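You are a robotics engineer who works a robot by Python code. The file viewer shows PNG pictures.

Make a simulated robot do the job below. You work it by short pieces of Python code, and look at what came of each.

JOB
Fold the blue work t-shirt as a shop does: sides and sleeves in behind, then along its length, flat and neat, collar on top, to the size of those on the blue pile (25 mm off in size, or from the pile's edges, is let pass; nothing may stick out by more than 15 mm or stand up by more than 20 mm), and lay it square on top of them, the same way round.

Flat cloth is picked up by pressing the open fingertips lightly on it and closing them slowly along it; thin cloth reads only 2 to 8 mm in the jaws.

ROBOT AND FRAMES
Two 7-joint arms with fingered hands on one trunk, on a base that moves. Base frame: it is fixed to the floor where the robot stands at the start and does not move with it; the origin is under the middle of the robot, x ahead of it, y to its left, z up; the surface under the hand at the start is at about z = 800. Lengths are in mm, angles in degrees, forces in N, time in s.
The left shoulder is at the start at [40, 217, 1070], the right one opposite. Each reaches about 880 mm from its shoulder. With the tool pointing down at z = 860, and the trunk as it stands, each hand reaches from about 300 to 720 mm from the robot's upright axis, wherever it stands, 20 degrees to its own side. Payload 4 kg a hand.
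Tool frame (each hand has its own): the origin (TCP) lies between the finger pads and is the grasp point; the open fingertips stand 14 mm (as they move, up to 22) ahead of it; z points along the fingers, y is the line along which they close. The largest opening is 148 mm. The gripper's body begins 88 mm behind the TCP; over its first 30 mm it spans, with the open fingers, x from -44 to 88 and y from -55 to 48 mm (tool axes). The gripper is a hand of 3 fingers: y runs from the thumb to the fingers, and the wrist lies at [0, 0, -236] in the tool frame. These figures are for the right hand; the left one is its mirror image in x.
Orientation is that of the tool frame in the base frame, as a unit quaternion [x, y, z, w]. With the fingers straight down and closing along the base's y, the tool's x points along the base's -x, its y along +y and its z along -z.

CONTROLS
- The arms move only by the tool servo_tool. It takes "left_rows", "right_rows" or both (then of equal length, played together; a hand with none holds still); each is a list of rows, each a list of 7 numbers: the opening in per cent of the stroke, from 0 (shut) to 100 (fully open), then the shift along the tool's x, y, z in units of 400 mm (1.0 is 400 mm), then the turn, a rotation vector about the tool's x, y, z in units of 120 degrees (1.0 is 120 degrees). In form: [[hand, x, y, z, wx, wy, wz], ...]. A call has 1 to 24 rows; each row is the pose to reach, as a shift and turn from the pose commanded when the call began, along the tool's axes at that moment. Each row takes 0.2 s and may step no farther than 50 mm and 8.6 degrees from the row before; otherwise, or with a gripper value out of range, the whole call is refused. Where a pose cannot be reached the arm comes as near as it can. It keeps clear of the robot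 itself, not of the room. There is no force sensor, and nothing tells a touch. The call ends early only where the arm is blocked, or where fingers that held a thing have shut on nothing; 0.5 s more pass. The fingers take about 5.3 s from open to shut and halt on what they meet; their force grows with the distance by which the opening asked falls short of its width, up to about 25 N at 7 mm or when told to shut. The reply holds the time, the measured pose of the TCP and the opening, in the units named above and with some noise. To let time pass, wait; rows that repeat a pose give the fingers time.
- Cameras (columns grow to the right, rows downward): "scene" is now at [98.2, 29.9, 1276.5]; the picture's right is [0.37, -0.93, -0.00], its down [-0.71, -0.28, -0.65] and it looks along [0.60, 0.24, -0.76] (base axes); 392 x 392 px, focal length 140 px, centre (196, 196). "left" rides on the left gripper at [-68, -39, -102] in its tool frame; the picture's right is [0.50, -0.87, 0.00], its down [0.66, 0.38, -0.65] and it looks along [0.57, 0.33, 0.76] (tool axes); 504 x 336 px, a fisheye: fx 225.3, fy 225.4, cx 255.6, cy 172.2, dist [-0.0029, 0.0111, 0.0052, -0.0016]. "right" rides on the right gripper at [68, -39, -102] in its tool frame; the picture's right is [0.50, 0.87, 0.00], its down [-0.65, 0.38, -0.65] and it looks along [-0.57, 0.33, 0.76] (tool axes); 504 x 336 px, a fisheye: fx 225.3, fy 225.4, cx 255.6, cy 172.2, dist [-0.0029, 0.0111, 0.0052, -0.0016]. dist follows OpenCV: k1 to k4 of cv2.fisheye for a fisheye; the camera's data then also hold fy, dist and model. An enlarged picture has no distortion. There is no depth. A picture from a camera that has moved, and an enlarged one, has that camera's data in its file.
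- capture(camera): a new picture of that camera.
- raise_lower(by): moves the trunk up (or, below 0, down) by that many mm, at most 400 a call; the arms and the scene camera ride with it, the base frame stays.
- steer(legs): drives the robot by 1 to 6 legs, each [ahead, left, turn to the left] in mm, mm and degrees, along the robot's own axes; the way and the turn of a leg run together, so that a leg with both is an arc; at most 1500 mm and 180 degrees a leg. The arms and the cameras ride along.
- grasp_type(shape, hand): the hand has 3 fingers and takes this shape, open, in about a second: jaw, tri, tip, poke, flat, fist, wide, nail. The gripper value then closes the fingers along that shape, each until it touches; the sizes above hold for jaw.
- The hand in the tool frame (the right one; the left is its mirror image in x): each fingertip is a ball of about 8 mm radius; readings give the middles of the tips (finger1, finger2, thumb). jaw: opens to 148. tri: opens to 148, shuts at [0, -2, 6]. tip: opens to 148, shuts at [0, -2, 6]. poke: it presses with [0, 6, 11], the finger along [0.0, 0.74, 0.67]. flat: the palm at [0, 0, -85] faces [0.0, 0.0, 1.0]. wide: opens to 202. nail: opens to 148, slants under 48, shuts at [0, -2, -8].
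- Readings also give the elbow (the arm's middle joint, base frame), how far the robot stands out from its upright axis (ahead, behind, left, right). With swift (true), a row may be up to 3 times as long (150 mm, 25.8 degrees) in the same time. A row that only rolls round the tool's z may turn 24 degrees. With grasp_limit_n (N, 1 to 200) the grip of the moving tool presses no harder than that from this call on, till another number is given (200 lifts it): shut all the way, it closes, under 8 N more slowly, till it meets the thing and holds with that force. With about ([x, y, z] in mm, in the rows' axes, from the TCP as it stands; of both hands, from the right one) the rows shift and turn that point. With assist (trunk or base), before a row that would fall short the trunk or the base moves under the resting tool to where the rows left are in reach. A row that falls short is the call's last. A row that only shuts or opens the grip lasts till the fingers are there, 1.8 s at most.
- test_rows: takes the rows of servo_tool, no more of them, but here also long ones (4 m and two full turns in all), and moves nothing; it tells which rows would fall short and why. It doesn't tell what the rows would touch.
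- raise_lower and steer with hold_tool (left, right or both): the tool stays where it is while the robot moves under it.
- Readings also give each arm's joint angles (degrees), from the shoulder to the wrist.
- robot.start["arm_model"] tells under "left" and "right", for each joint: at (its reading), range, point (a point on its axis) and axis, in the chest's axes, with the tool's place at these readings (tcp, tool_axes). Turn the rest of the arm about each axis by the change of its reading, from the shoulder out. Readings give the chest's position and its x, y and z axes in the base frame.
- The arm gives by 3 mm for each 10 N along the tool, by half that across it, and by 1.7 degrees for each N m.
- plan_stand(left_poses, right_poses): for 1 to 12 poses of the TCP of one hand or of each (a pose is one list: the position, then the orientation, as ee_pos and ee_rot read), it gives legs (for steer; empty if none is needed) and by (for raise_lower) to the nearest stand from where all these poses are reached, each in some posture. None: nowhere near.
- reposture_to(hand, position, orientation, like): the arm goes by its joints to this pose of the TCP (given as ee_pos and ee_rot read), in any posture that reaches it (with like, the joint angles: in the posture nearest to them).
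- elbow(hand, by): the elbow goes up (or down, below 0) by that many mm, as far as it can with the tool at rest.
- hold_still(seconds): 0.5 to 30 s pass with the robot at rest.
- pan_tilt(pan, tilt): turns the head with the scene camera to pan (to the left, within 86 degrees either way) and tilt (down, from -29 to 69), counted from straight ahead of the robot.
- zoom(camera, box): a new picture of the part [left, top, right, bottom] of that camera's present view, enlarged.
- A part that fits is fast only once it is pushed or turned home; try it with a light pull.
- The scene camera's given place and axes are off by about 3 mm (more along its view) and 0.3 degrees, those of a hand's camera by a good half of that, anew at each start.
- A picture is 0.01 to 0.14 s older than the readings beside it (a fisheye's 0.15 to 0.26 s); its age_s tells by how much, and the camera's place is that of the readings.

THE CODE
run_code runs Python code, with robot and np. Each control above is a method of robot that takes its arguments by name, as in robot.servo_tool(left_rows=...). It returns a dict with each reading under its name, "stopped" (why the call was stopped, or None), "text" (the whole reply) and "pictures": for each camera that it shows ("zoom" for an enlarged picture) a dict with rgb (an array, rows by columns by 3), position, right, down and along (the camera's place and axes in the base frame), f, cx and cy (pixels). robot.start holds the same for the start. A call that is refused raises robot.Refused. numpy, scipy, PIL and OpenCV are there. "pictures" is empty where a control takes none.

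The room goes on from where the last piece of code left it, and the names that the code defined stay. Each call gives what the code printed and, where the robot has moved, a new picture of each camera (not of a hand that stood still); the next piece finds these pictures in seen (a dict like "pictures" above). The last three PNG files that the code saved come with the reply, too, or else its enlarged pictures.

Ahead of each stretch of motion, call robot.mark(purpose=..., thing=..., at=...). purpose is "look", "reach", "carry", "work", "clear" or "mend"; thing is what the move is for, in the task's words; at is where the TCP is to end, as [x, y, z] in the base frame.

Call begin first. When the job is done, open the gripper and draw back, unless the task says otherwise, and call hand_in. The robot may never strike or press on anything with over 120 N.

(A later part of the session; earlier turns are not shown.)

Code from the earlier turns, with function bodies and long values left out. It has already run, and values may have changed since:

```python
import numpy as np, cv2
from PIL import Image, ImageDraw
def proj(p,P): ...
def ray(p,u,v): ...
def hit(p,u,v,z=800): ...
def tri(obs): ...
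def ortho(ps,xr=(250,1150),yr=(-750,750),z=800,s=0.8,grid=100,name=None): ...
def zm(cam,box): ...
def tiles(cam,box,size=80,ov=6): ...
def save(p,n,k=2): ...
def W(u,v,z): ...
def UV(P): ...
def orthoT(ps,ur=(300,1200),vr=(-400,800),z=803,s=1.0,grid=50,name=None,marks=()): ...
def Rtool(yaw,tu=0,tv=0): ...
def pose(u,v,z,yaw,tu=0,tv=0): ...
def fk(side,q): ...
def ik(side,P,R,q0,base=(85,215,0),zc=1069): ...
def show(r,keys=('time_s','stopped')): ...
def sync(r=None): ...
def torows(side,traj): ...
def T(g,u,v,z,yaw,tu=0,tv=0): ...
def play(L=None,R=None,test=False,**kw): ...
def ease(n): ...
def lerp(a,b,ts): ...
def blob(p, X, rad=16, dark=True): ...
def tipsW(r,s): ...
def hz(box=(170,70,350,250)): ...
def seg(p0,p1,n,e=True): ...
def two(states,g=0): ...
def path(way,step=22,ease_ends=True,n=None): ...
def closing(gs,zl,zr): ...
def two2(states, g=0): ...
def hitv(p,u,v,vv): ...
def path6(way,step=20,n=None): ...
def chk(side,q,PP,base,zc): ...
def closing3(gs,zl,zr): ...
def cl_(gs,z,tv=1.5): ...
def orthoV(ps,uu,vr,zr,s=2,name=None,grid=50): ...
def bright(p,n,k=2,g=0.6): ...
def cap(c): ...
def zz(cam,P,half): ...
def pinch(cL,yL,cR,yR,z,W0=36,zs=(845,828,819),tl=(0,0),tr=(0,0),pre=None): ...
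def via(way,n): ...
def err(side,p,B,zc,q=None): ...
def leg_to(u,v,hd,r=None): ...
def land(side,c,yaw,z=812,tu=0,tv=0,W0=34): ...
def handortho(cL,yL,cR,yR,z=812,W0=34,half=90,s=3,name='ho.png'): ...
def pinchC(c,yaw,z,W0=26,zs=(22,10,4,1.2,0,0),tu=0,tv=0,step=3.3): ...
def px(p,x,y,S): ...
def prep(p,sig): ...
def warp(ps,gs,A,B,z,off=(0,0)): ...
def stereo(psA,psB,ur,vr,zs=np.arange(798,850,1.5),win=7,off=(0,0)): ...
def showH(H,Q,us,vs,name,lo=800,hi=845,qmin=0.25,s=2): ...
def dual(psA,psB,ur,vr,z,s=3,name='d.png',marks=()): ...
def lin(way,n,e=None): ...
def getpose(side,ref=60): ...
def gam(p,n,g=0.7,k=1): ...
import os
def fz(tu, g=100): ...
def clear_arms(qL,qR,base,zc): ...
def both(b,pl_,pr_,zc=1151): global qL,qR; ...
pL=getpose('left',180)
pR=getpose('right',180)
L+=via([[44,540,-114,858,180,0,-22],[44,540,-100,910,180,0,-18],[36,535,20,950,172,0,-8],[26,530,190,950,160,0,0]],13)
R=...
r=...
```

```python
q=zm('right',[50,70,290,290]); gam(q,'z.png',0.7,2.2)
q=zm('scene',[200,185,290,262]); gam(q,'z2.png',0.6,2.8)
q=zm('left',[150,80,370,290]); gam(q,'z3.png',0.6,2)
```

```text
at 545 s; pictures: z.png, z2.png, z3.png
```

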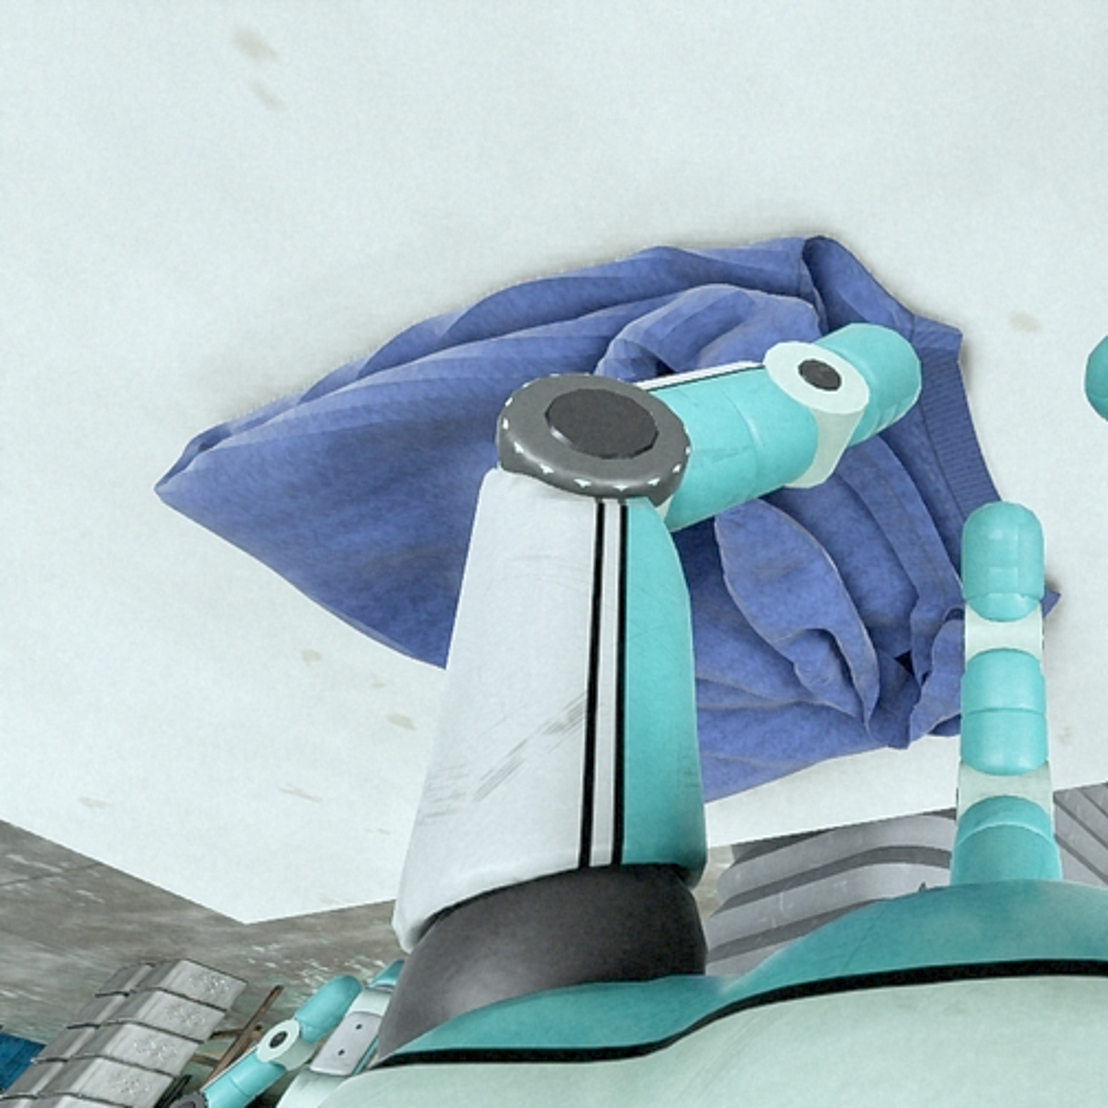

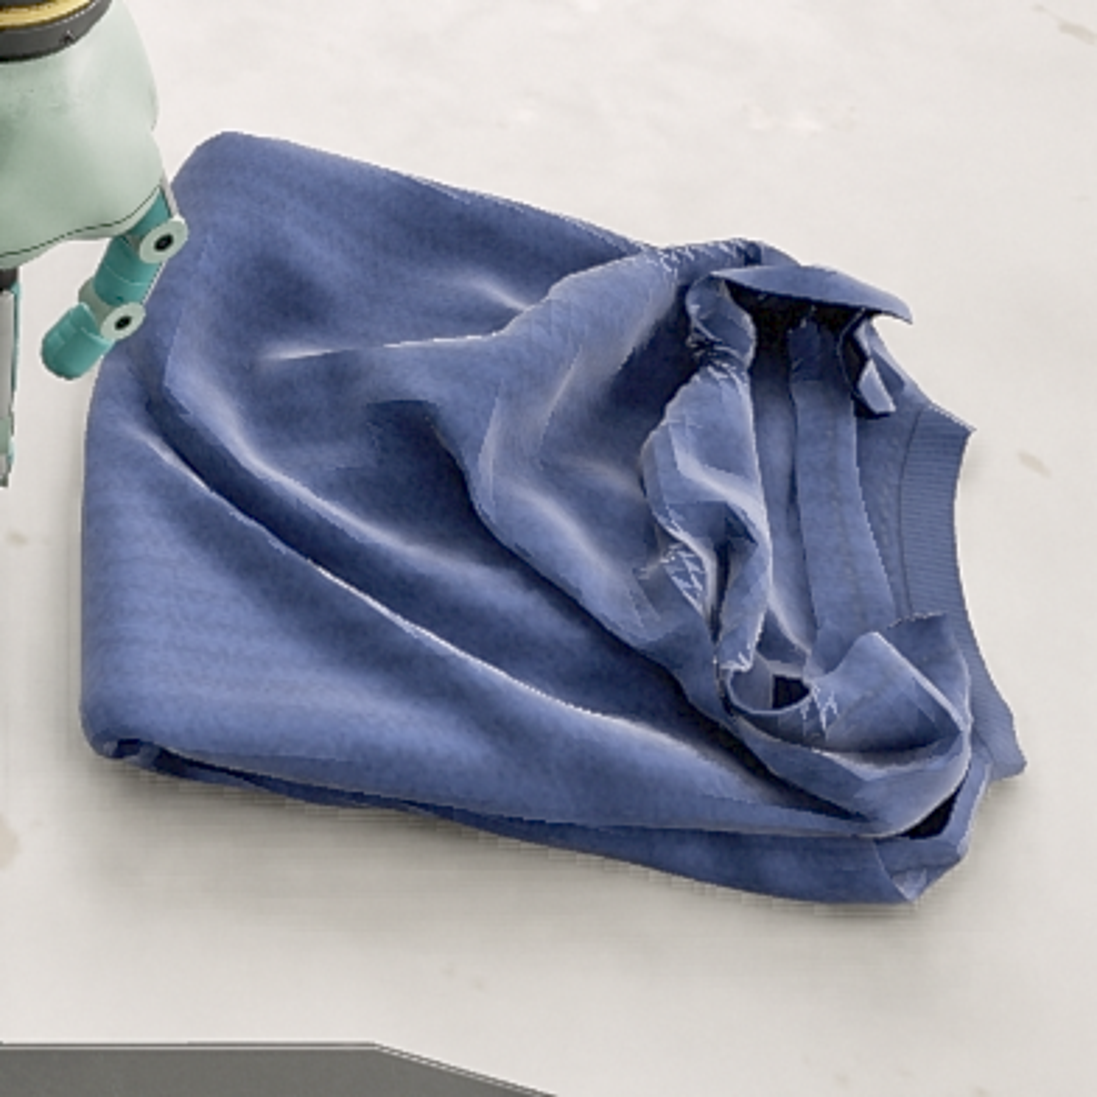

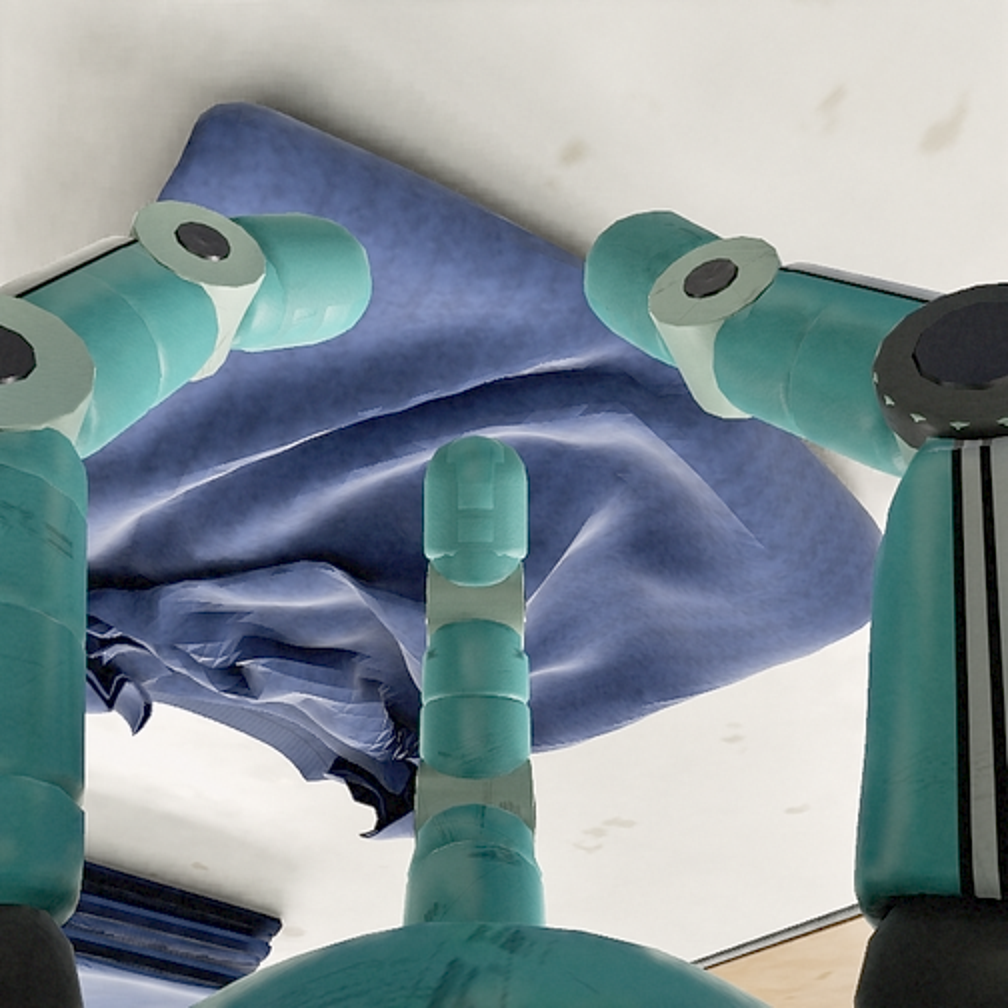

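```python
robot.mark(purpose="mend",thing="hem corners: take them again and spread the hem",at=[float(x) for x in W(545,-88,840)])
r=robot.steer(legs=[leg_to(88,-55,15)]); show(r); sync()
pL=getpose('left',160); pR=getpose('right',140); print(pL,pR)
L=via([[26,*pL],[24,530,-20,935,170,0,0],[22,535,-75,915,180,0,0]],10)
R=via([[26,*pR],[24,738,-200,935,155,2,0],[22,738,-75,915,180,0,0]],10)
r=play(L,R,test=True)
if 'every row' in r['text']:
    r=play(L,R)
    pr=tiles('right',[150,20,400,280],130)
    pl=tiles('left',[130,20,400,260],130)
    ims=[]
    for p_,ur in ((pl,(470,650)),(pr,(630,810))):
        orthoT(p_,ur=ur,vr=(-190,-10),z=835,s=4,grid=25,name='_t.png'); ims.append(np.array(Image.open('_t.png')))
    os.remove('_t.png')
    gam(np.concatenate(ims,1),'d.png',0.65)
    a=cap('left'); b=cap('right')
    gam(np.concatenate([a['rgb'],b['rgb']],0),'h.png',0.7,2)
```

```text
t 547.7 stopped None base [ 86.9 -53.7] 10.2 chest z 1151.8
left uvz [523.4  49.3 949.9] w 37.2 tips [[-22.8, 12.9, 6.1], [22.7, 12.4, 5.5], [-0.2, -27.7, 5.6]] q [94.6, 12.2, -89.4, 99.7, -121.4, 110.8, 107.2]
right uvz [ 734.9 -350.6  949.1] w 38.5 tips [[23.0, 13.7, 5.0], [-23.0, 13.5, 5.8], [-0.6, -27.1, 5.6]] q [109.0, 56.2, -115.4, 77.1, -108.7, 95.5, -36.2]
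[np.float64(523.4242554967357), np.float64(49.254225785084344), np.float64(949.9), np.float64(160.32605350327913), np.float64(-0.2123985214519003), np.float64(0.14354547305949156)] [np.float64(734.8957422387172), np.float64(-350.562545117708), np.float64(949.1), np.float64(130.39304286836932), np.float64(4.003530410507709), np.float64(0.08221068024548132)]
every row is in reach
left fingertips at the last pose, as now bent (base frame): [[503.0, -130.0, 909.0], [549.0, -134.0, 909.0], [529.0, -91.0, 909.0]]
right fingertips at the last pose, as now bent (base frame): [[751.0, -152.0, 909.0], [706.0, -147.0, 909.0], [732.0, -109.0, 909.0]]
t 550.3 stopped None base [ 86.9 -53.7] 10.2 chest z 1151.8
left uvz [535.3 -75.5 914.9] w 32.5 tips [[-21.2, 13.5, 6.1], [20.8, 12.0, 6.3], [-0.5, -24.8, 6.1]] q [89.3, -6.9, -88.9, 84.4, -127.3, 111.2, 130.4]
right uvz [738.1 -75.4 914.9] w 33.5 tips [[21.6, 11.2, 5.5], [-21.4, 12.8, 6.0], [-0.2, -23.4, 6.3]] q [99.9, 22.6, -111.4, 63.8, -102.3, 93.9, -65.5]
TEXT ["left joints allow a turn about the tool's z of: [310.0, -60.0]", "right joints allow a turn about the tool's z of: [260.0, -100.0]"]
at 550 s; pictures: scene, right, left, d.png, h.png
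```

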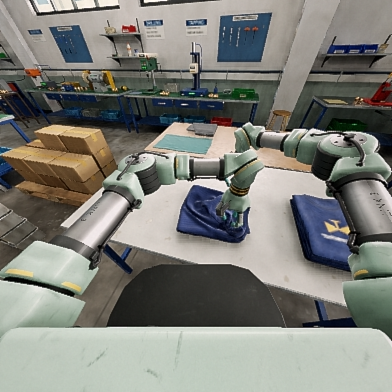

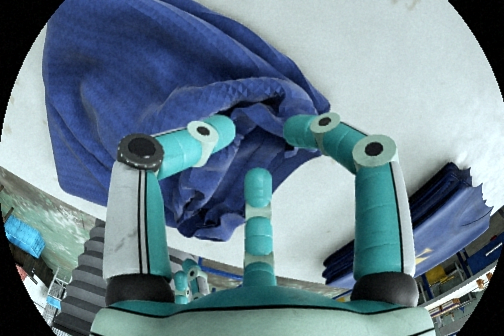

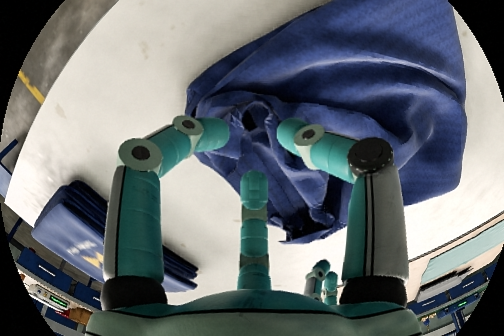

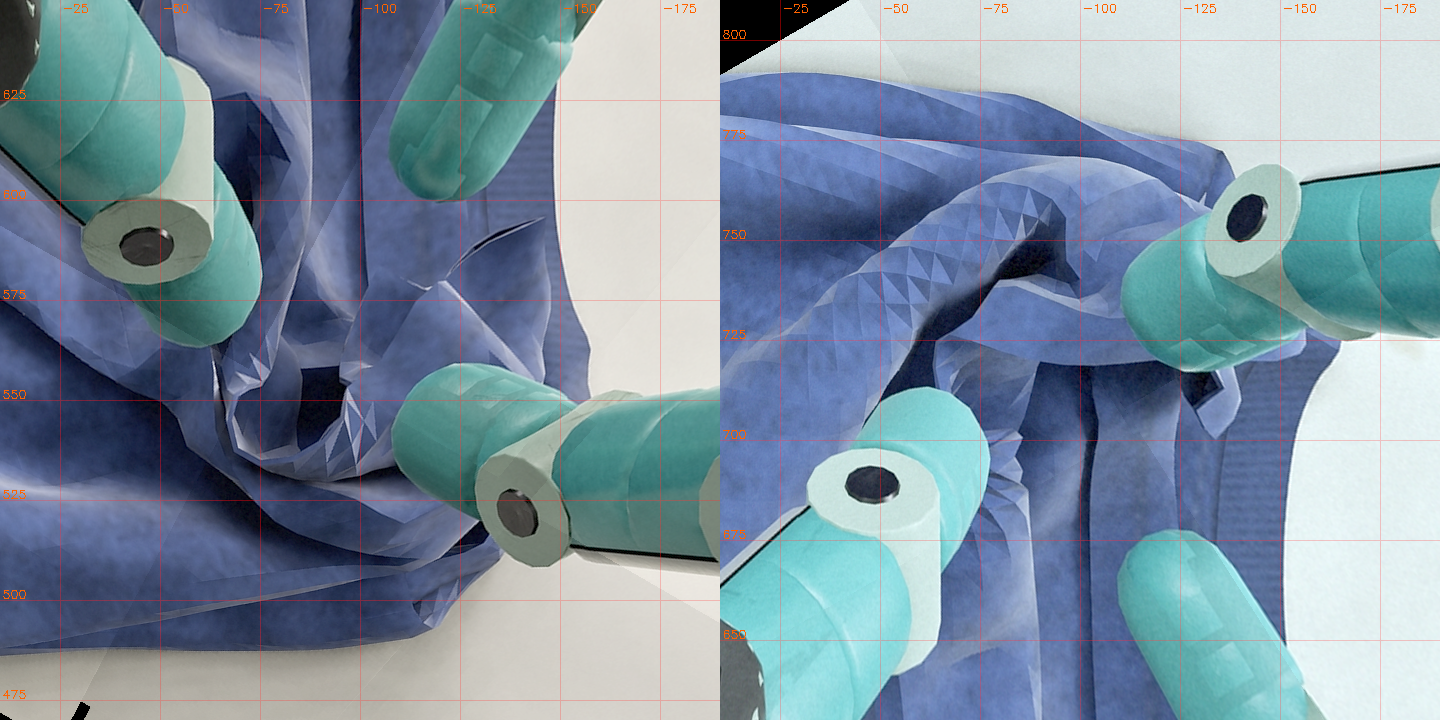

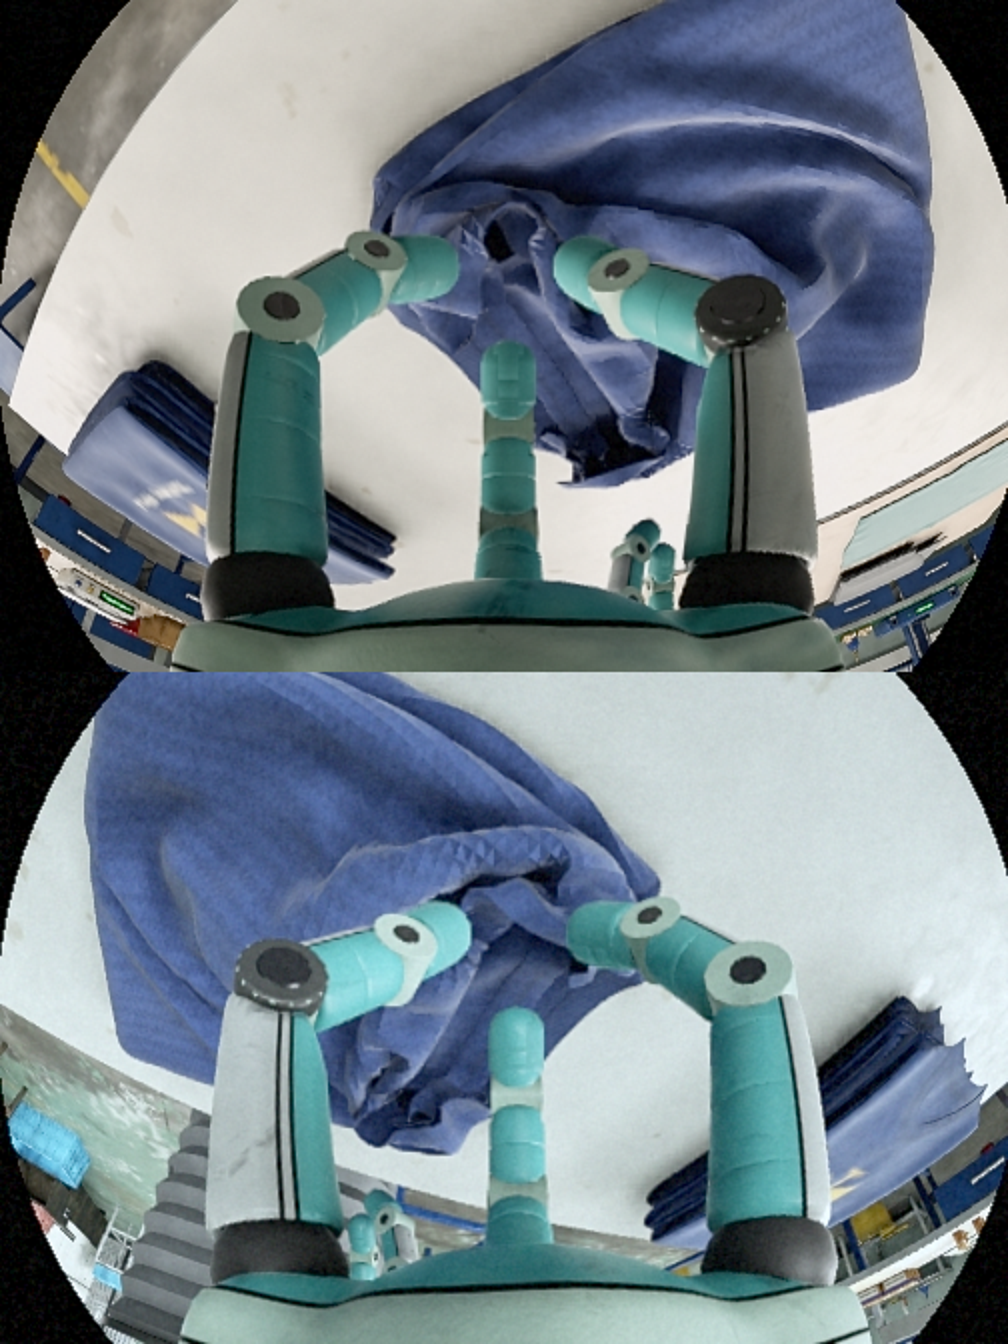

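```python
ql1=zm('left',[195,80,305,190]); qr1=zm('right',[200,60,330,170]); qr2=zm('right',[160,170,250,255]); ql2=zm('left',[260,180,360,260])
def mont(qs,n,g=0.6,S=700):
    ims=[np.array(Image.fromarray(q['rgb']).resize((S,S),Image.BICUBIC)) for q in qs]
    gam(np.concatenate(ims,1),n,g)
mont([ql1,qr2],'z.png'); mont([qr1,ql2],'z2.png')
```

```text
at 550 s; pictures: z.png, z2.png
```

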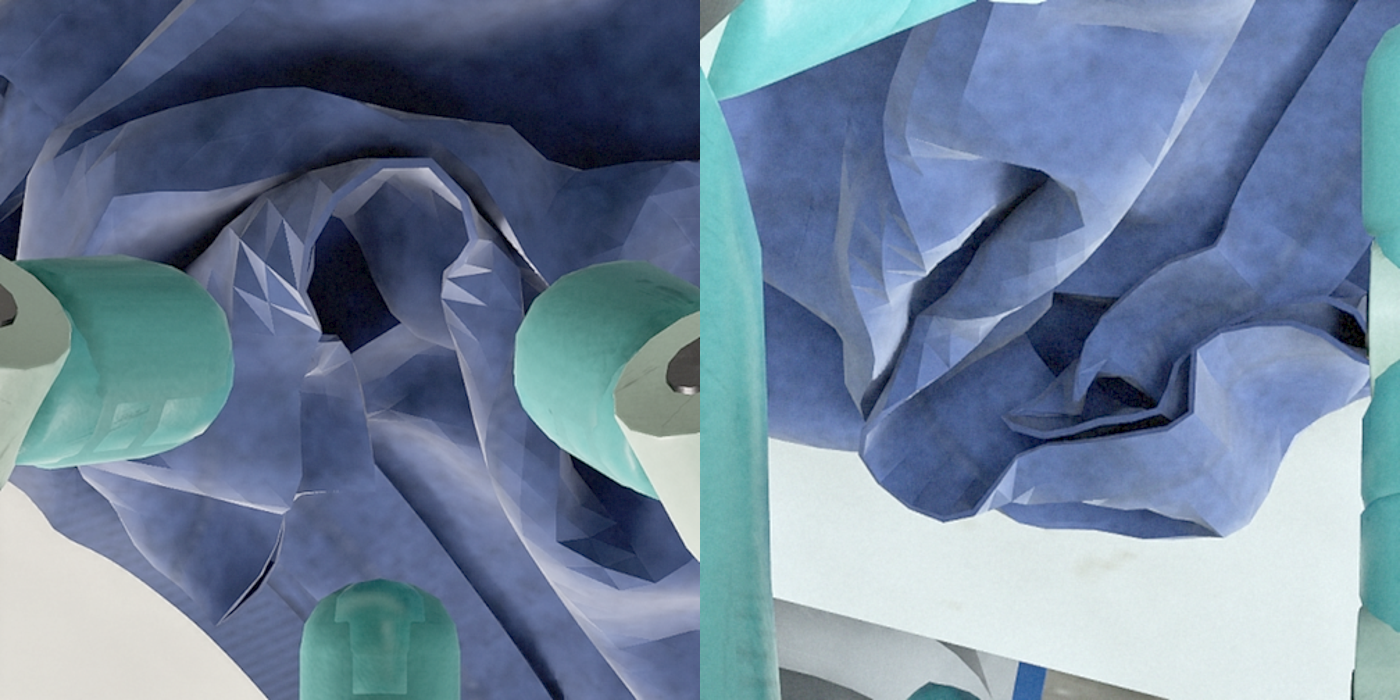

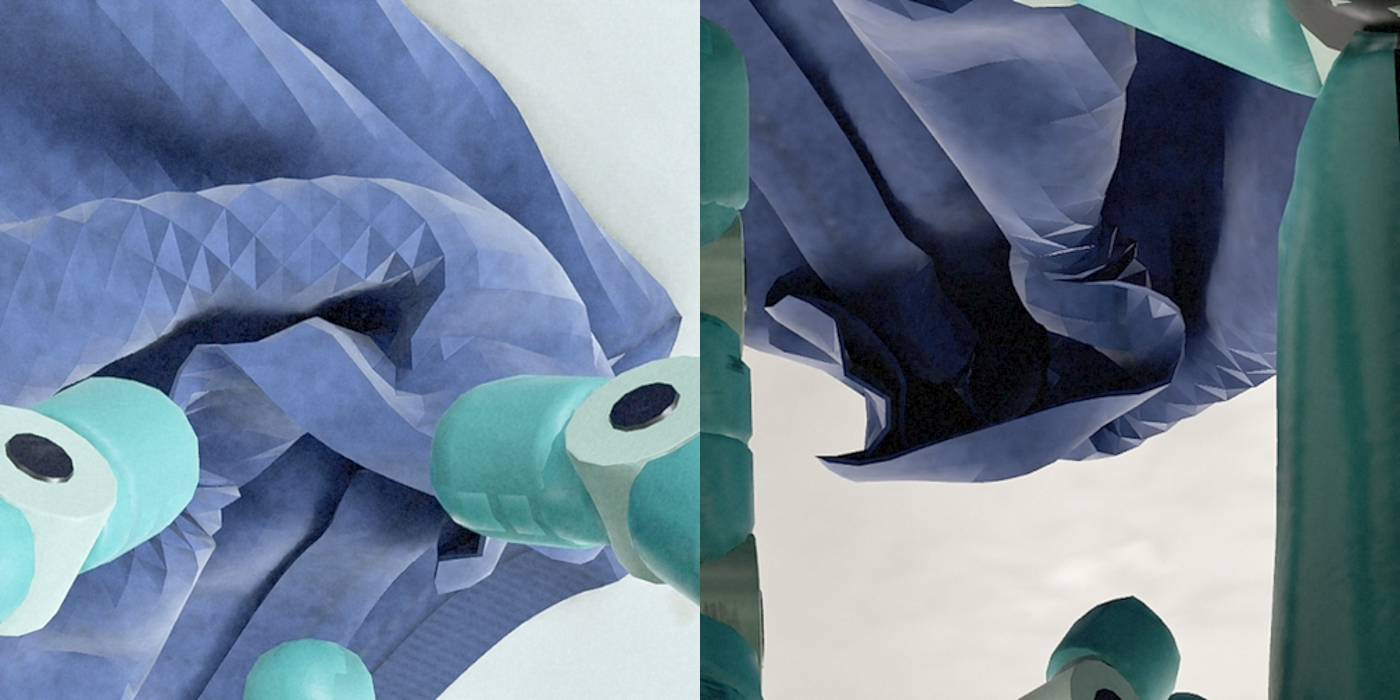

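```python
def T3(*o):
    P,e_=tri([px(q,x,y,700) for q,x,y in o]); return UV(P),np.round(np.abs(e_).max(),1)
print('near ring top',T3((ql1,400,160),(qr2,245,520)))
print('near ring back',T3((ql1,478,240),(qr2,160,450)))
print('near inner fold',T3((ql1,335,337),(qr2,305,418)))
print('near flap kink',T3((ql1,285,512),(qr2,497,350)))
print('near flap corner',T3((ql1,220,625),(qr2,655,293)))
print('far hood back',T3((qr1,205,345),(ql2,470,380)))
print('far hood tip',T3((qr1,600,555),(ql2,118,460)))
print('far flap corner',T3((qr1,437,592),(ql2,68,300)))
print('far lip knot',T3((qr1,235,492),(ql2,320,245)))
```

```text
near ring top (array([530.3, -78.8, 851.7]), np.float64(42.5))
near ring back (array([543.6, -66.5, 852.5]), np.float64(5.1))
near inner fold (array([551. , -91.4, 842.6]), np.float64(5.1))
near flap kink (array([ 578.9, -118.1,  835.6]), np.float64(6.5))
near flap corner (array([ 598.9, -143.3,  828.5]), np.float64(14.8))
far hood back (array([731.3, -65.4, 848.7]), np.float64(8.6))
far hood tip (array([ 730. , -149.2,  844.3]), np.float64(3.8))
far flap corner (array([ 694.1, -140.2,  824.1]), np.float64(2.9))
far lip knot (array([698.2, -84.9, 829.9]), np.float64(1.9))
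at 550 s; pictures: none, as the robot has not moved
```

```python
L=via([[22,535,-75,915,180,0,0],[22,537,-82,895,135,0,0],[22,538,-86,874,90,0,0]],13)+pinchC((538,-86),90,843,W0=22,zs=(18,7,1.5,0))
R=via([[22,738,-75,915,180,0,0],[21,732,-90,895,135,0,0],[20,728,-99,872,90,0,0]],13)+pinchC((728,-99),90,840,W0=22,zs=(18,7,1.5,0))
R=[(min(p[0],20) if i>=12 else p[0],)+p[1:] for i,p in enumerate(R)]
r=play(L[:17],R[:17],test=True)
if 'every row' in r['text']:
    r=play(L[:17],R[:17])
    a=zm('left',[150,70,360,230]); b=zm('right',[150,70,360,230]); mont([a,b],'h.png',0.65,800)
```

```text
every row is in reach
left fingertips at the last pose, as now bent (base frame): [[518.0, -108.0, 837.0], [515.0, -150.0, 837.0], [553.0, -132.0, 837.0]]
right fingertips at the last pose, as now bent (base frame): [[704.0, -179.0, 834.0], [707.0, -137.0, 834.0], [742.0, -161.0, 834.0]]
t 554.1 stopped None base [ 87.  -53.7] 10.2 chest z 1151.8
left uvz [538.  -86.7 842.5] w 32.5 tips [[-21.2, 13.5, 6.1], [20.8, 12.0, 6.3], [-0.5, -24.8, 6.1]] q [89.0, -10.0, -102.5, 80.3, -116.8, 93.0, 47.8]
right uvz [728.1 -99.2 839.9] w 29.4 tips [[20.5, 12.6, 5.9], [-20.3, 10.9, 5.2], [0.6, -22.6, 6.4]] q [90.3, 27.2, -105.9, 68.0, -110.1, 89.7, 28.4]
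TEXT ["left joints allow a turn about the tool's z of: [220.0, -150.0]", "right joints allow a turn about the tool's z of: [150.0, -200.0]"]
at 554 s; pictures: scene, right, left, h.png
```

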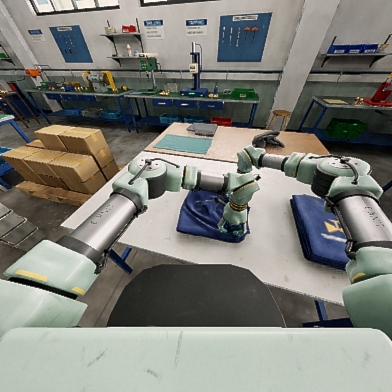

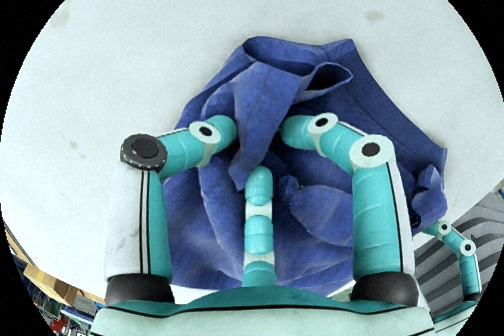

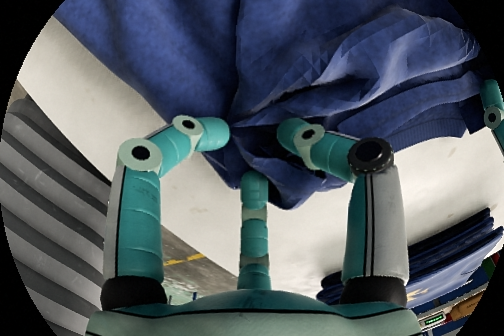

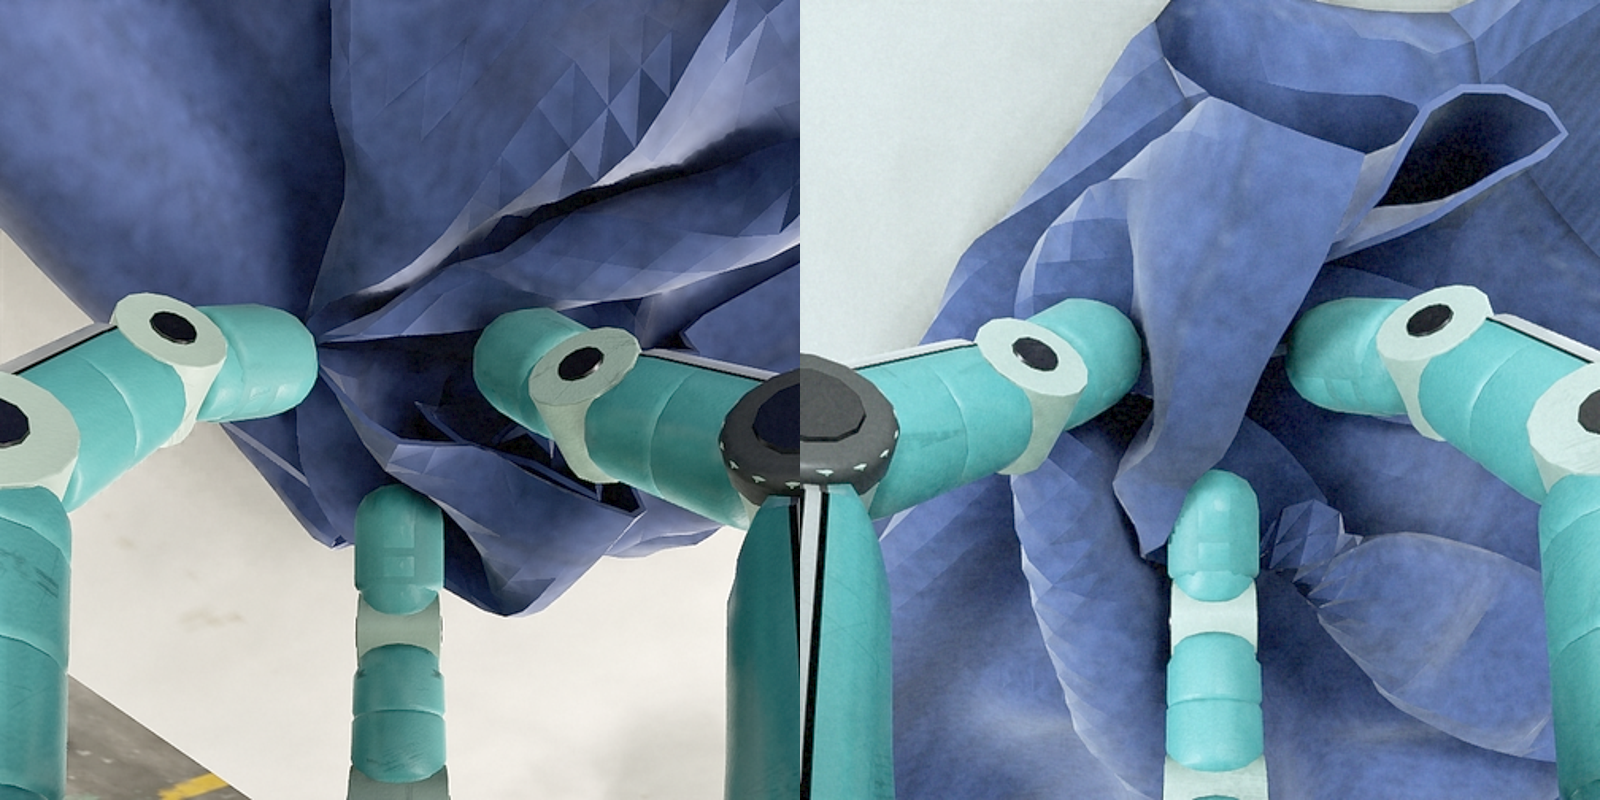

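```python
gs=[22,18.5,15,12,9,6,3,0,0,0]
L=[T(g,537,-86,838.5,90) for g in gs]; R=[T(min(g,20),728,-99,838,90) for g in gs]
L+=via([[0,537,-86,838.5,90,0,0],[0,531,-92,862,90,0,0],[0,519,-108,878,90,0,0]],6)
R+=via([[0,728,-99,838,90,0,0],[0,736,-101,862,90,1,0],[0,750,-112,878,90,3,0]],6)
r=play(L,R)
a=cap('left'); b=cap('right')
gam(np.concatenate([a['rgb'],b['rgb']],0),'h.png',0.65,2)
q=zm('scene',[170,170,270,260]); gam(q,'z.png',0.6,2.6)
```

```text
t 558.1 stopped None base [ 87.  -53.7] 10.2 chest z 1151.8
left uvz [ 519.3 -108.3  878.3] w 16.9 tips [[-5.0, 3.5, 0.8], [4.8, 3.9, 1.1], [-0.2, -9.8, 3.4]] q [92.0, -11.8, -99.2, 83.2, -116.5, 97.0, 50.4]
right uvz [ 750.2 -112.7  878.3] w 17.7 tips [[6.4, 4.1, 2.4], [-6.8, 3.7, 0.9], [0.7, -9.4, 3.3]] q [94.3, 28.3, -106.4, 67.4, -110.6, 91.2, 26.0]
TEXT ["left joints allow a turn about the tool's z of: [220.0, -150.0]", "right joints allow a turn about the tool's z of: [170.0, -190.0]"]
at 559 s; pictures: scene, right, left, h.png, z.png
```

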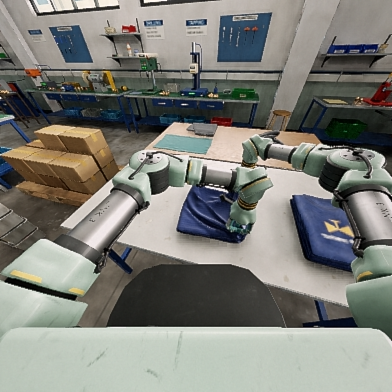

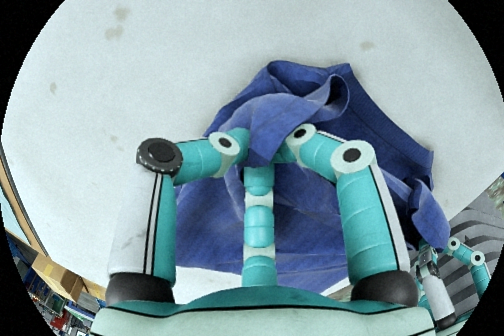

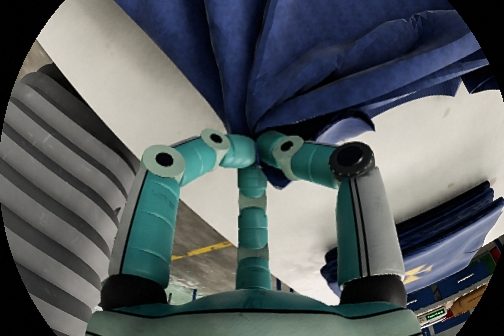

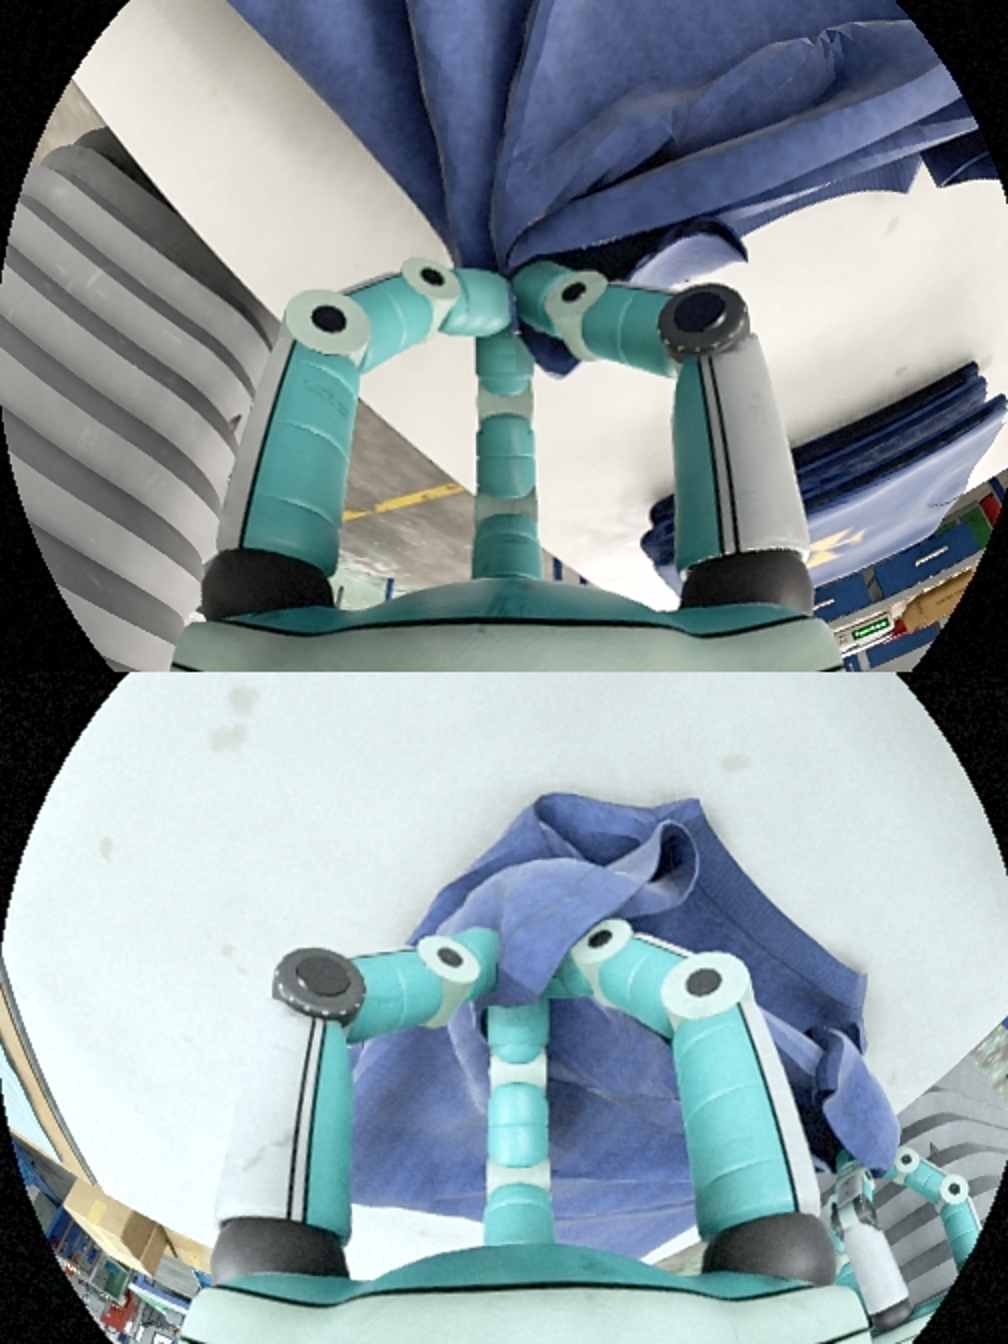

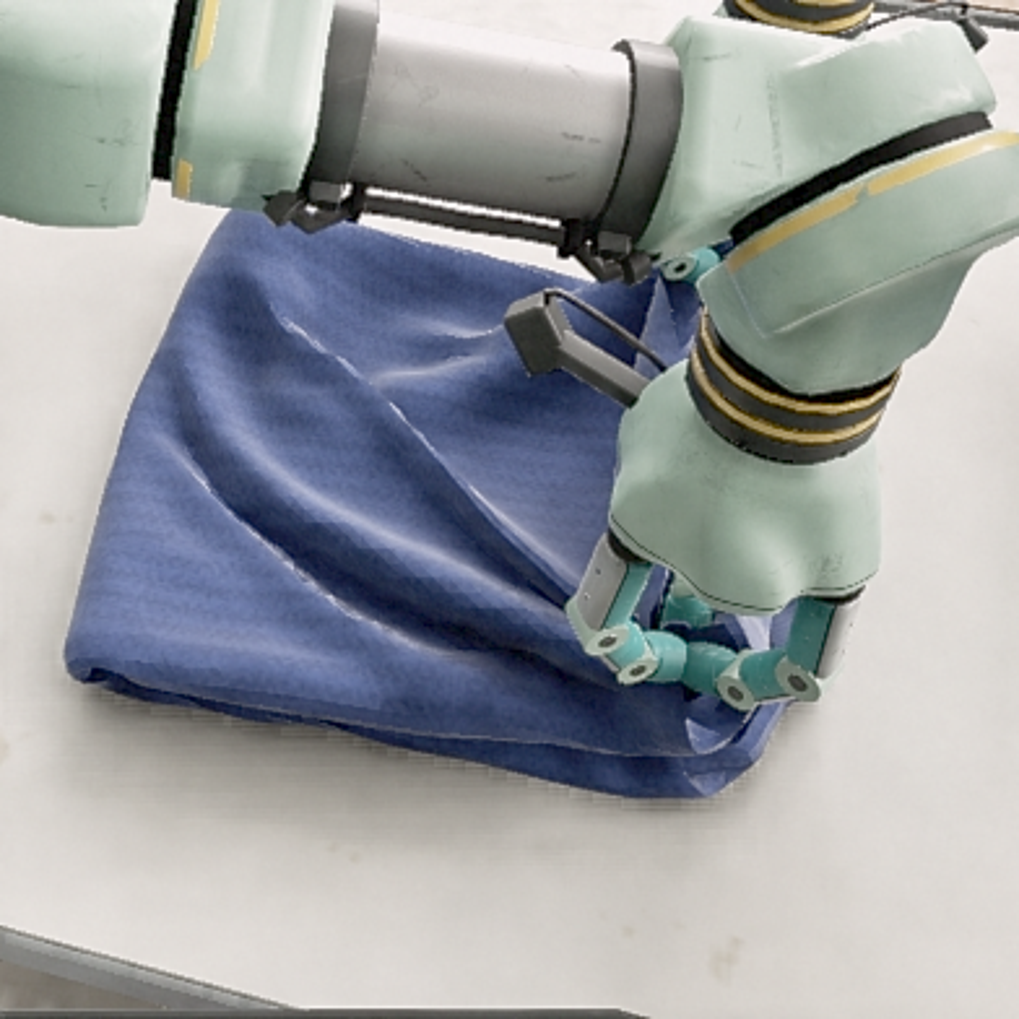

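```python
L=via([[0,519,-108,878,90,0,0],[0,506,-140,885,90,0,-4]],6)
R=via([[0,750,-112,878,90,3,0],[0,766,-142,885,90,6,0]],6)
r=play(L,R,test=True)
if 'every row' in r['text']:
    r=play(L,R)
    a=cap('left'); b=cap('right')
    gam(np.concatenate([a['rgb'],b['rgb']],0),'h.png',0.65,2)
    q=zm('scene',[170,170,280,270]); gam(q,'z.png',0.6,2.6)
```

```text
every row is in reach
left fingertips at the last pose, as now bent (base frame): [[489.0, -176.0, 884.0], [488.0, -186.0, 884.0], [503.0, -183.0, 882.0]]
right fingertips at the last pose, as now bent (base frame): [[748.0, -212.0, 883.0], [749.0, -198.0, 884.0], [762.0, -206.0, 883.0]]
t 560.3 stopped None base [ 87.  -53.7] 10.2 chest z 1151.8
left uvz [ 506.2 -140.5  885. ] w 16.9 tips [[-5.0, 3.5, 0.8], [4.8, 3.9, 1.1], [-0.2, -9.8, 3.4]] q [90.9, -13.3, -96.5, 84.5, -117.0, 95.0, 54.2]
right uvz [ 765.9 -142.3  884.9] w 17.7 tips [[6.4, 4.1, 2.4], [-6.8, 3.7, 0.9], [0.7, -9.4, 3.3]] q [95.1, 31.9, -106.6, 68.8, -112.1, 89.1, 25.2]
TEXT ["left joints allow a turn about the tool's z of: [230.0, -140.0]", "right joints allow a turn about the tool's z of: [170.0, -190.0]"]
at 561 s; pictures: scene, right, left, h.png, z.png
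```

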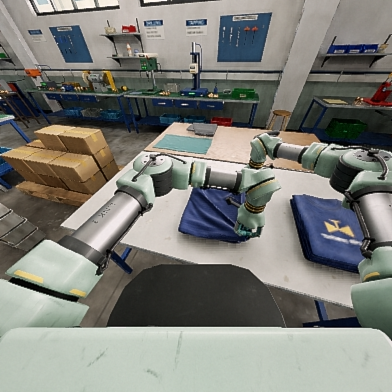

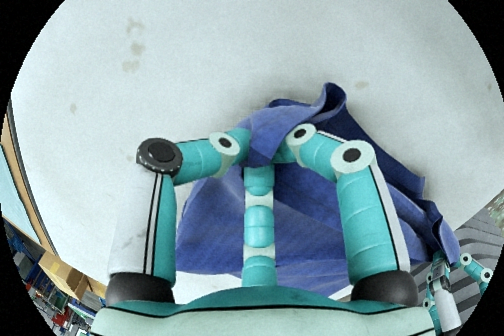

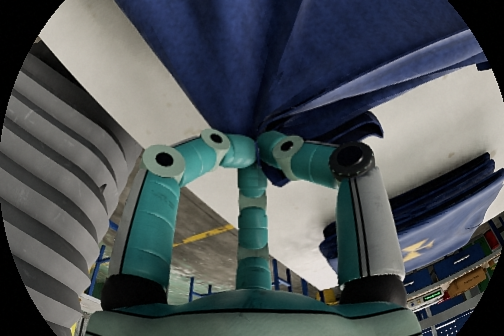

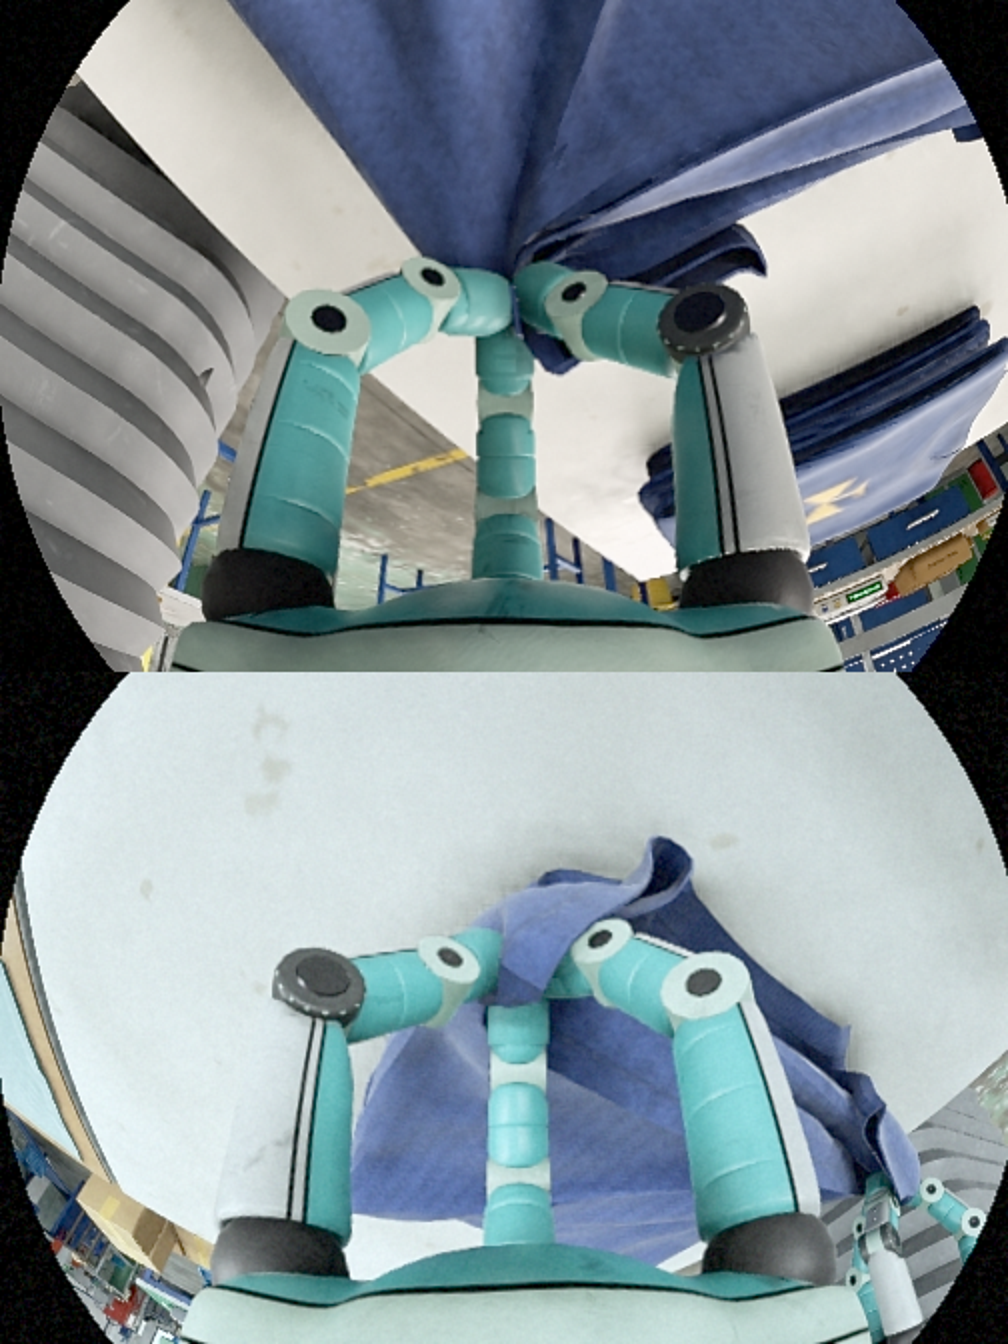

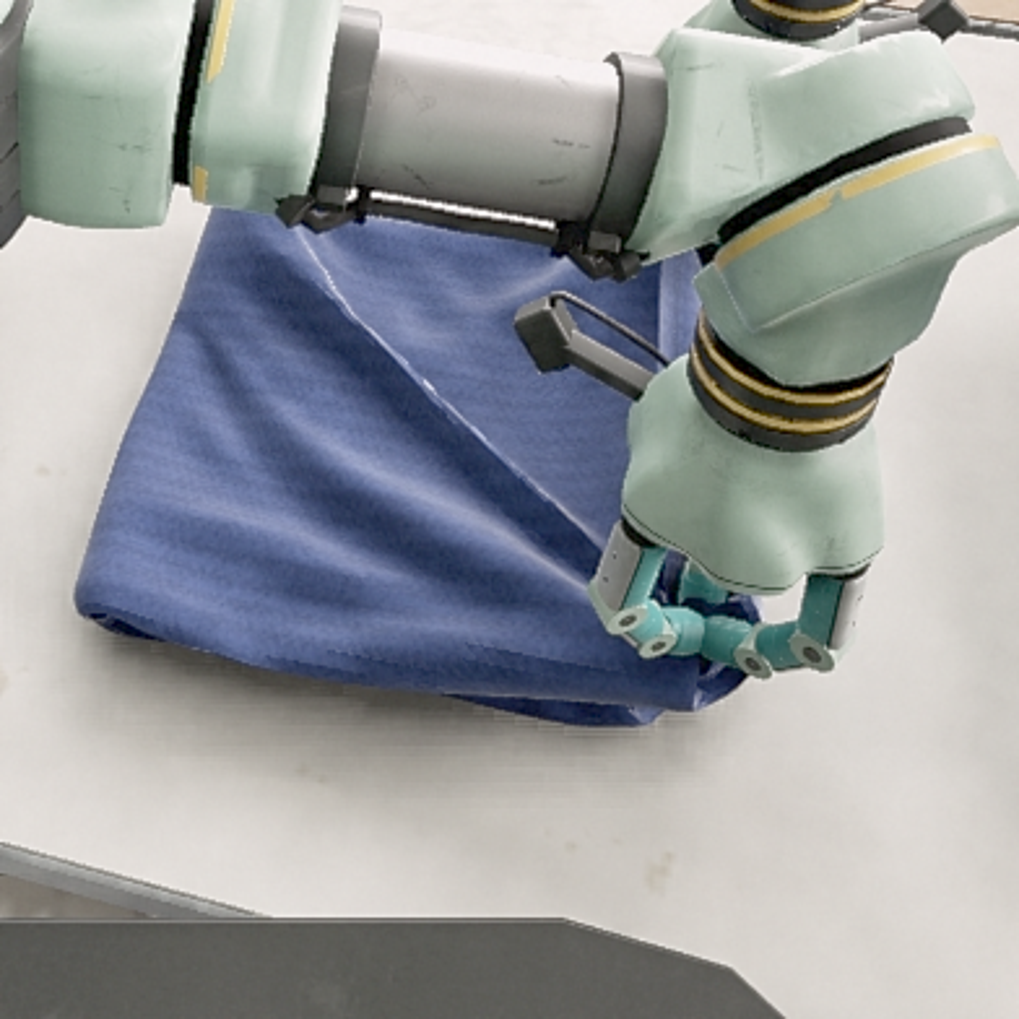

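```python
L=via([[0,506,-140,885,90,0,-4],[0,505,-100,935,90,0,-4],[0,505,-30,1000,90,0,-4]],9)
R=via([[0,766,-142,885,90,6,0],[0,767,-105,935,90,8,0],[0,767,-35,1000,90,12,0]],9)
r=play(L,R,test=True)
if 'every row' in r['text']:
    r=play(L,R)
    a=cap('left'); b=cap('right')
    gam(np.concatenate([a['rgb'],b['rgb']],0),'h.png',0.65,2)
    q=zm('scene',[165,140,290,270]); gam(q,'z.png',0.6,2.6)
    ps=tiles('scene',[150,150,300,280],80)
    orthoT(ps,ur=(420,860),vr=(-250,250),z=815,s=2,grid=25,name='o.png')
```

```text
every row is in reach
left fingertips at the last pose, as now bent (base frame): [[497.0, -67.0, 999.0], [496.0, -77.0, 999.0], [511.0, -73.0, 997.0]]
right fingertips at the last pose, as now bent (base frame): [[758.0, -105.0, 997.0], [759.0, -91.0, 998.0], [772.0, -99.0, 999.0]]
t 563.3 stopped None base [ 87.  -53.7] 10.2 chest z 1151.8
left uvz [ 504.9  -30.3 1000.3] w 16.9 tips [[-5.0, 3.5, 0.8], [4.8, 3.9, 1.1], [-0.2, -9.8, 3.4]] q [103.3, 3.9, -90.2, 97.8, -108.3, 102.5, 47.0]
right uvz [767.7 -35.3 999.9] w 17.7 tips [[6.4, 4.1, 2.4], [-6.8, 3.7, 0.9], [0.7, -9.4, 3.3]] q [105.2, 19.1, -105.3, 63.6, -112.2, 96.8, 28.6]
TEXT ["left joints allow a turn about the tool's z of: [220.0, -160.0]", "right joints allow a turn about the tool's z of: [150.0, -200.0]"]
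at 564 s; pictures: scene, right, left, h.png, z.png, o.png
```

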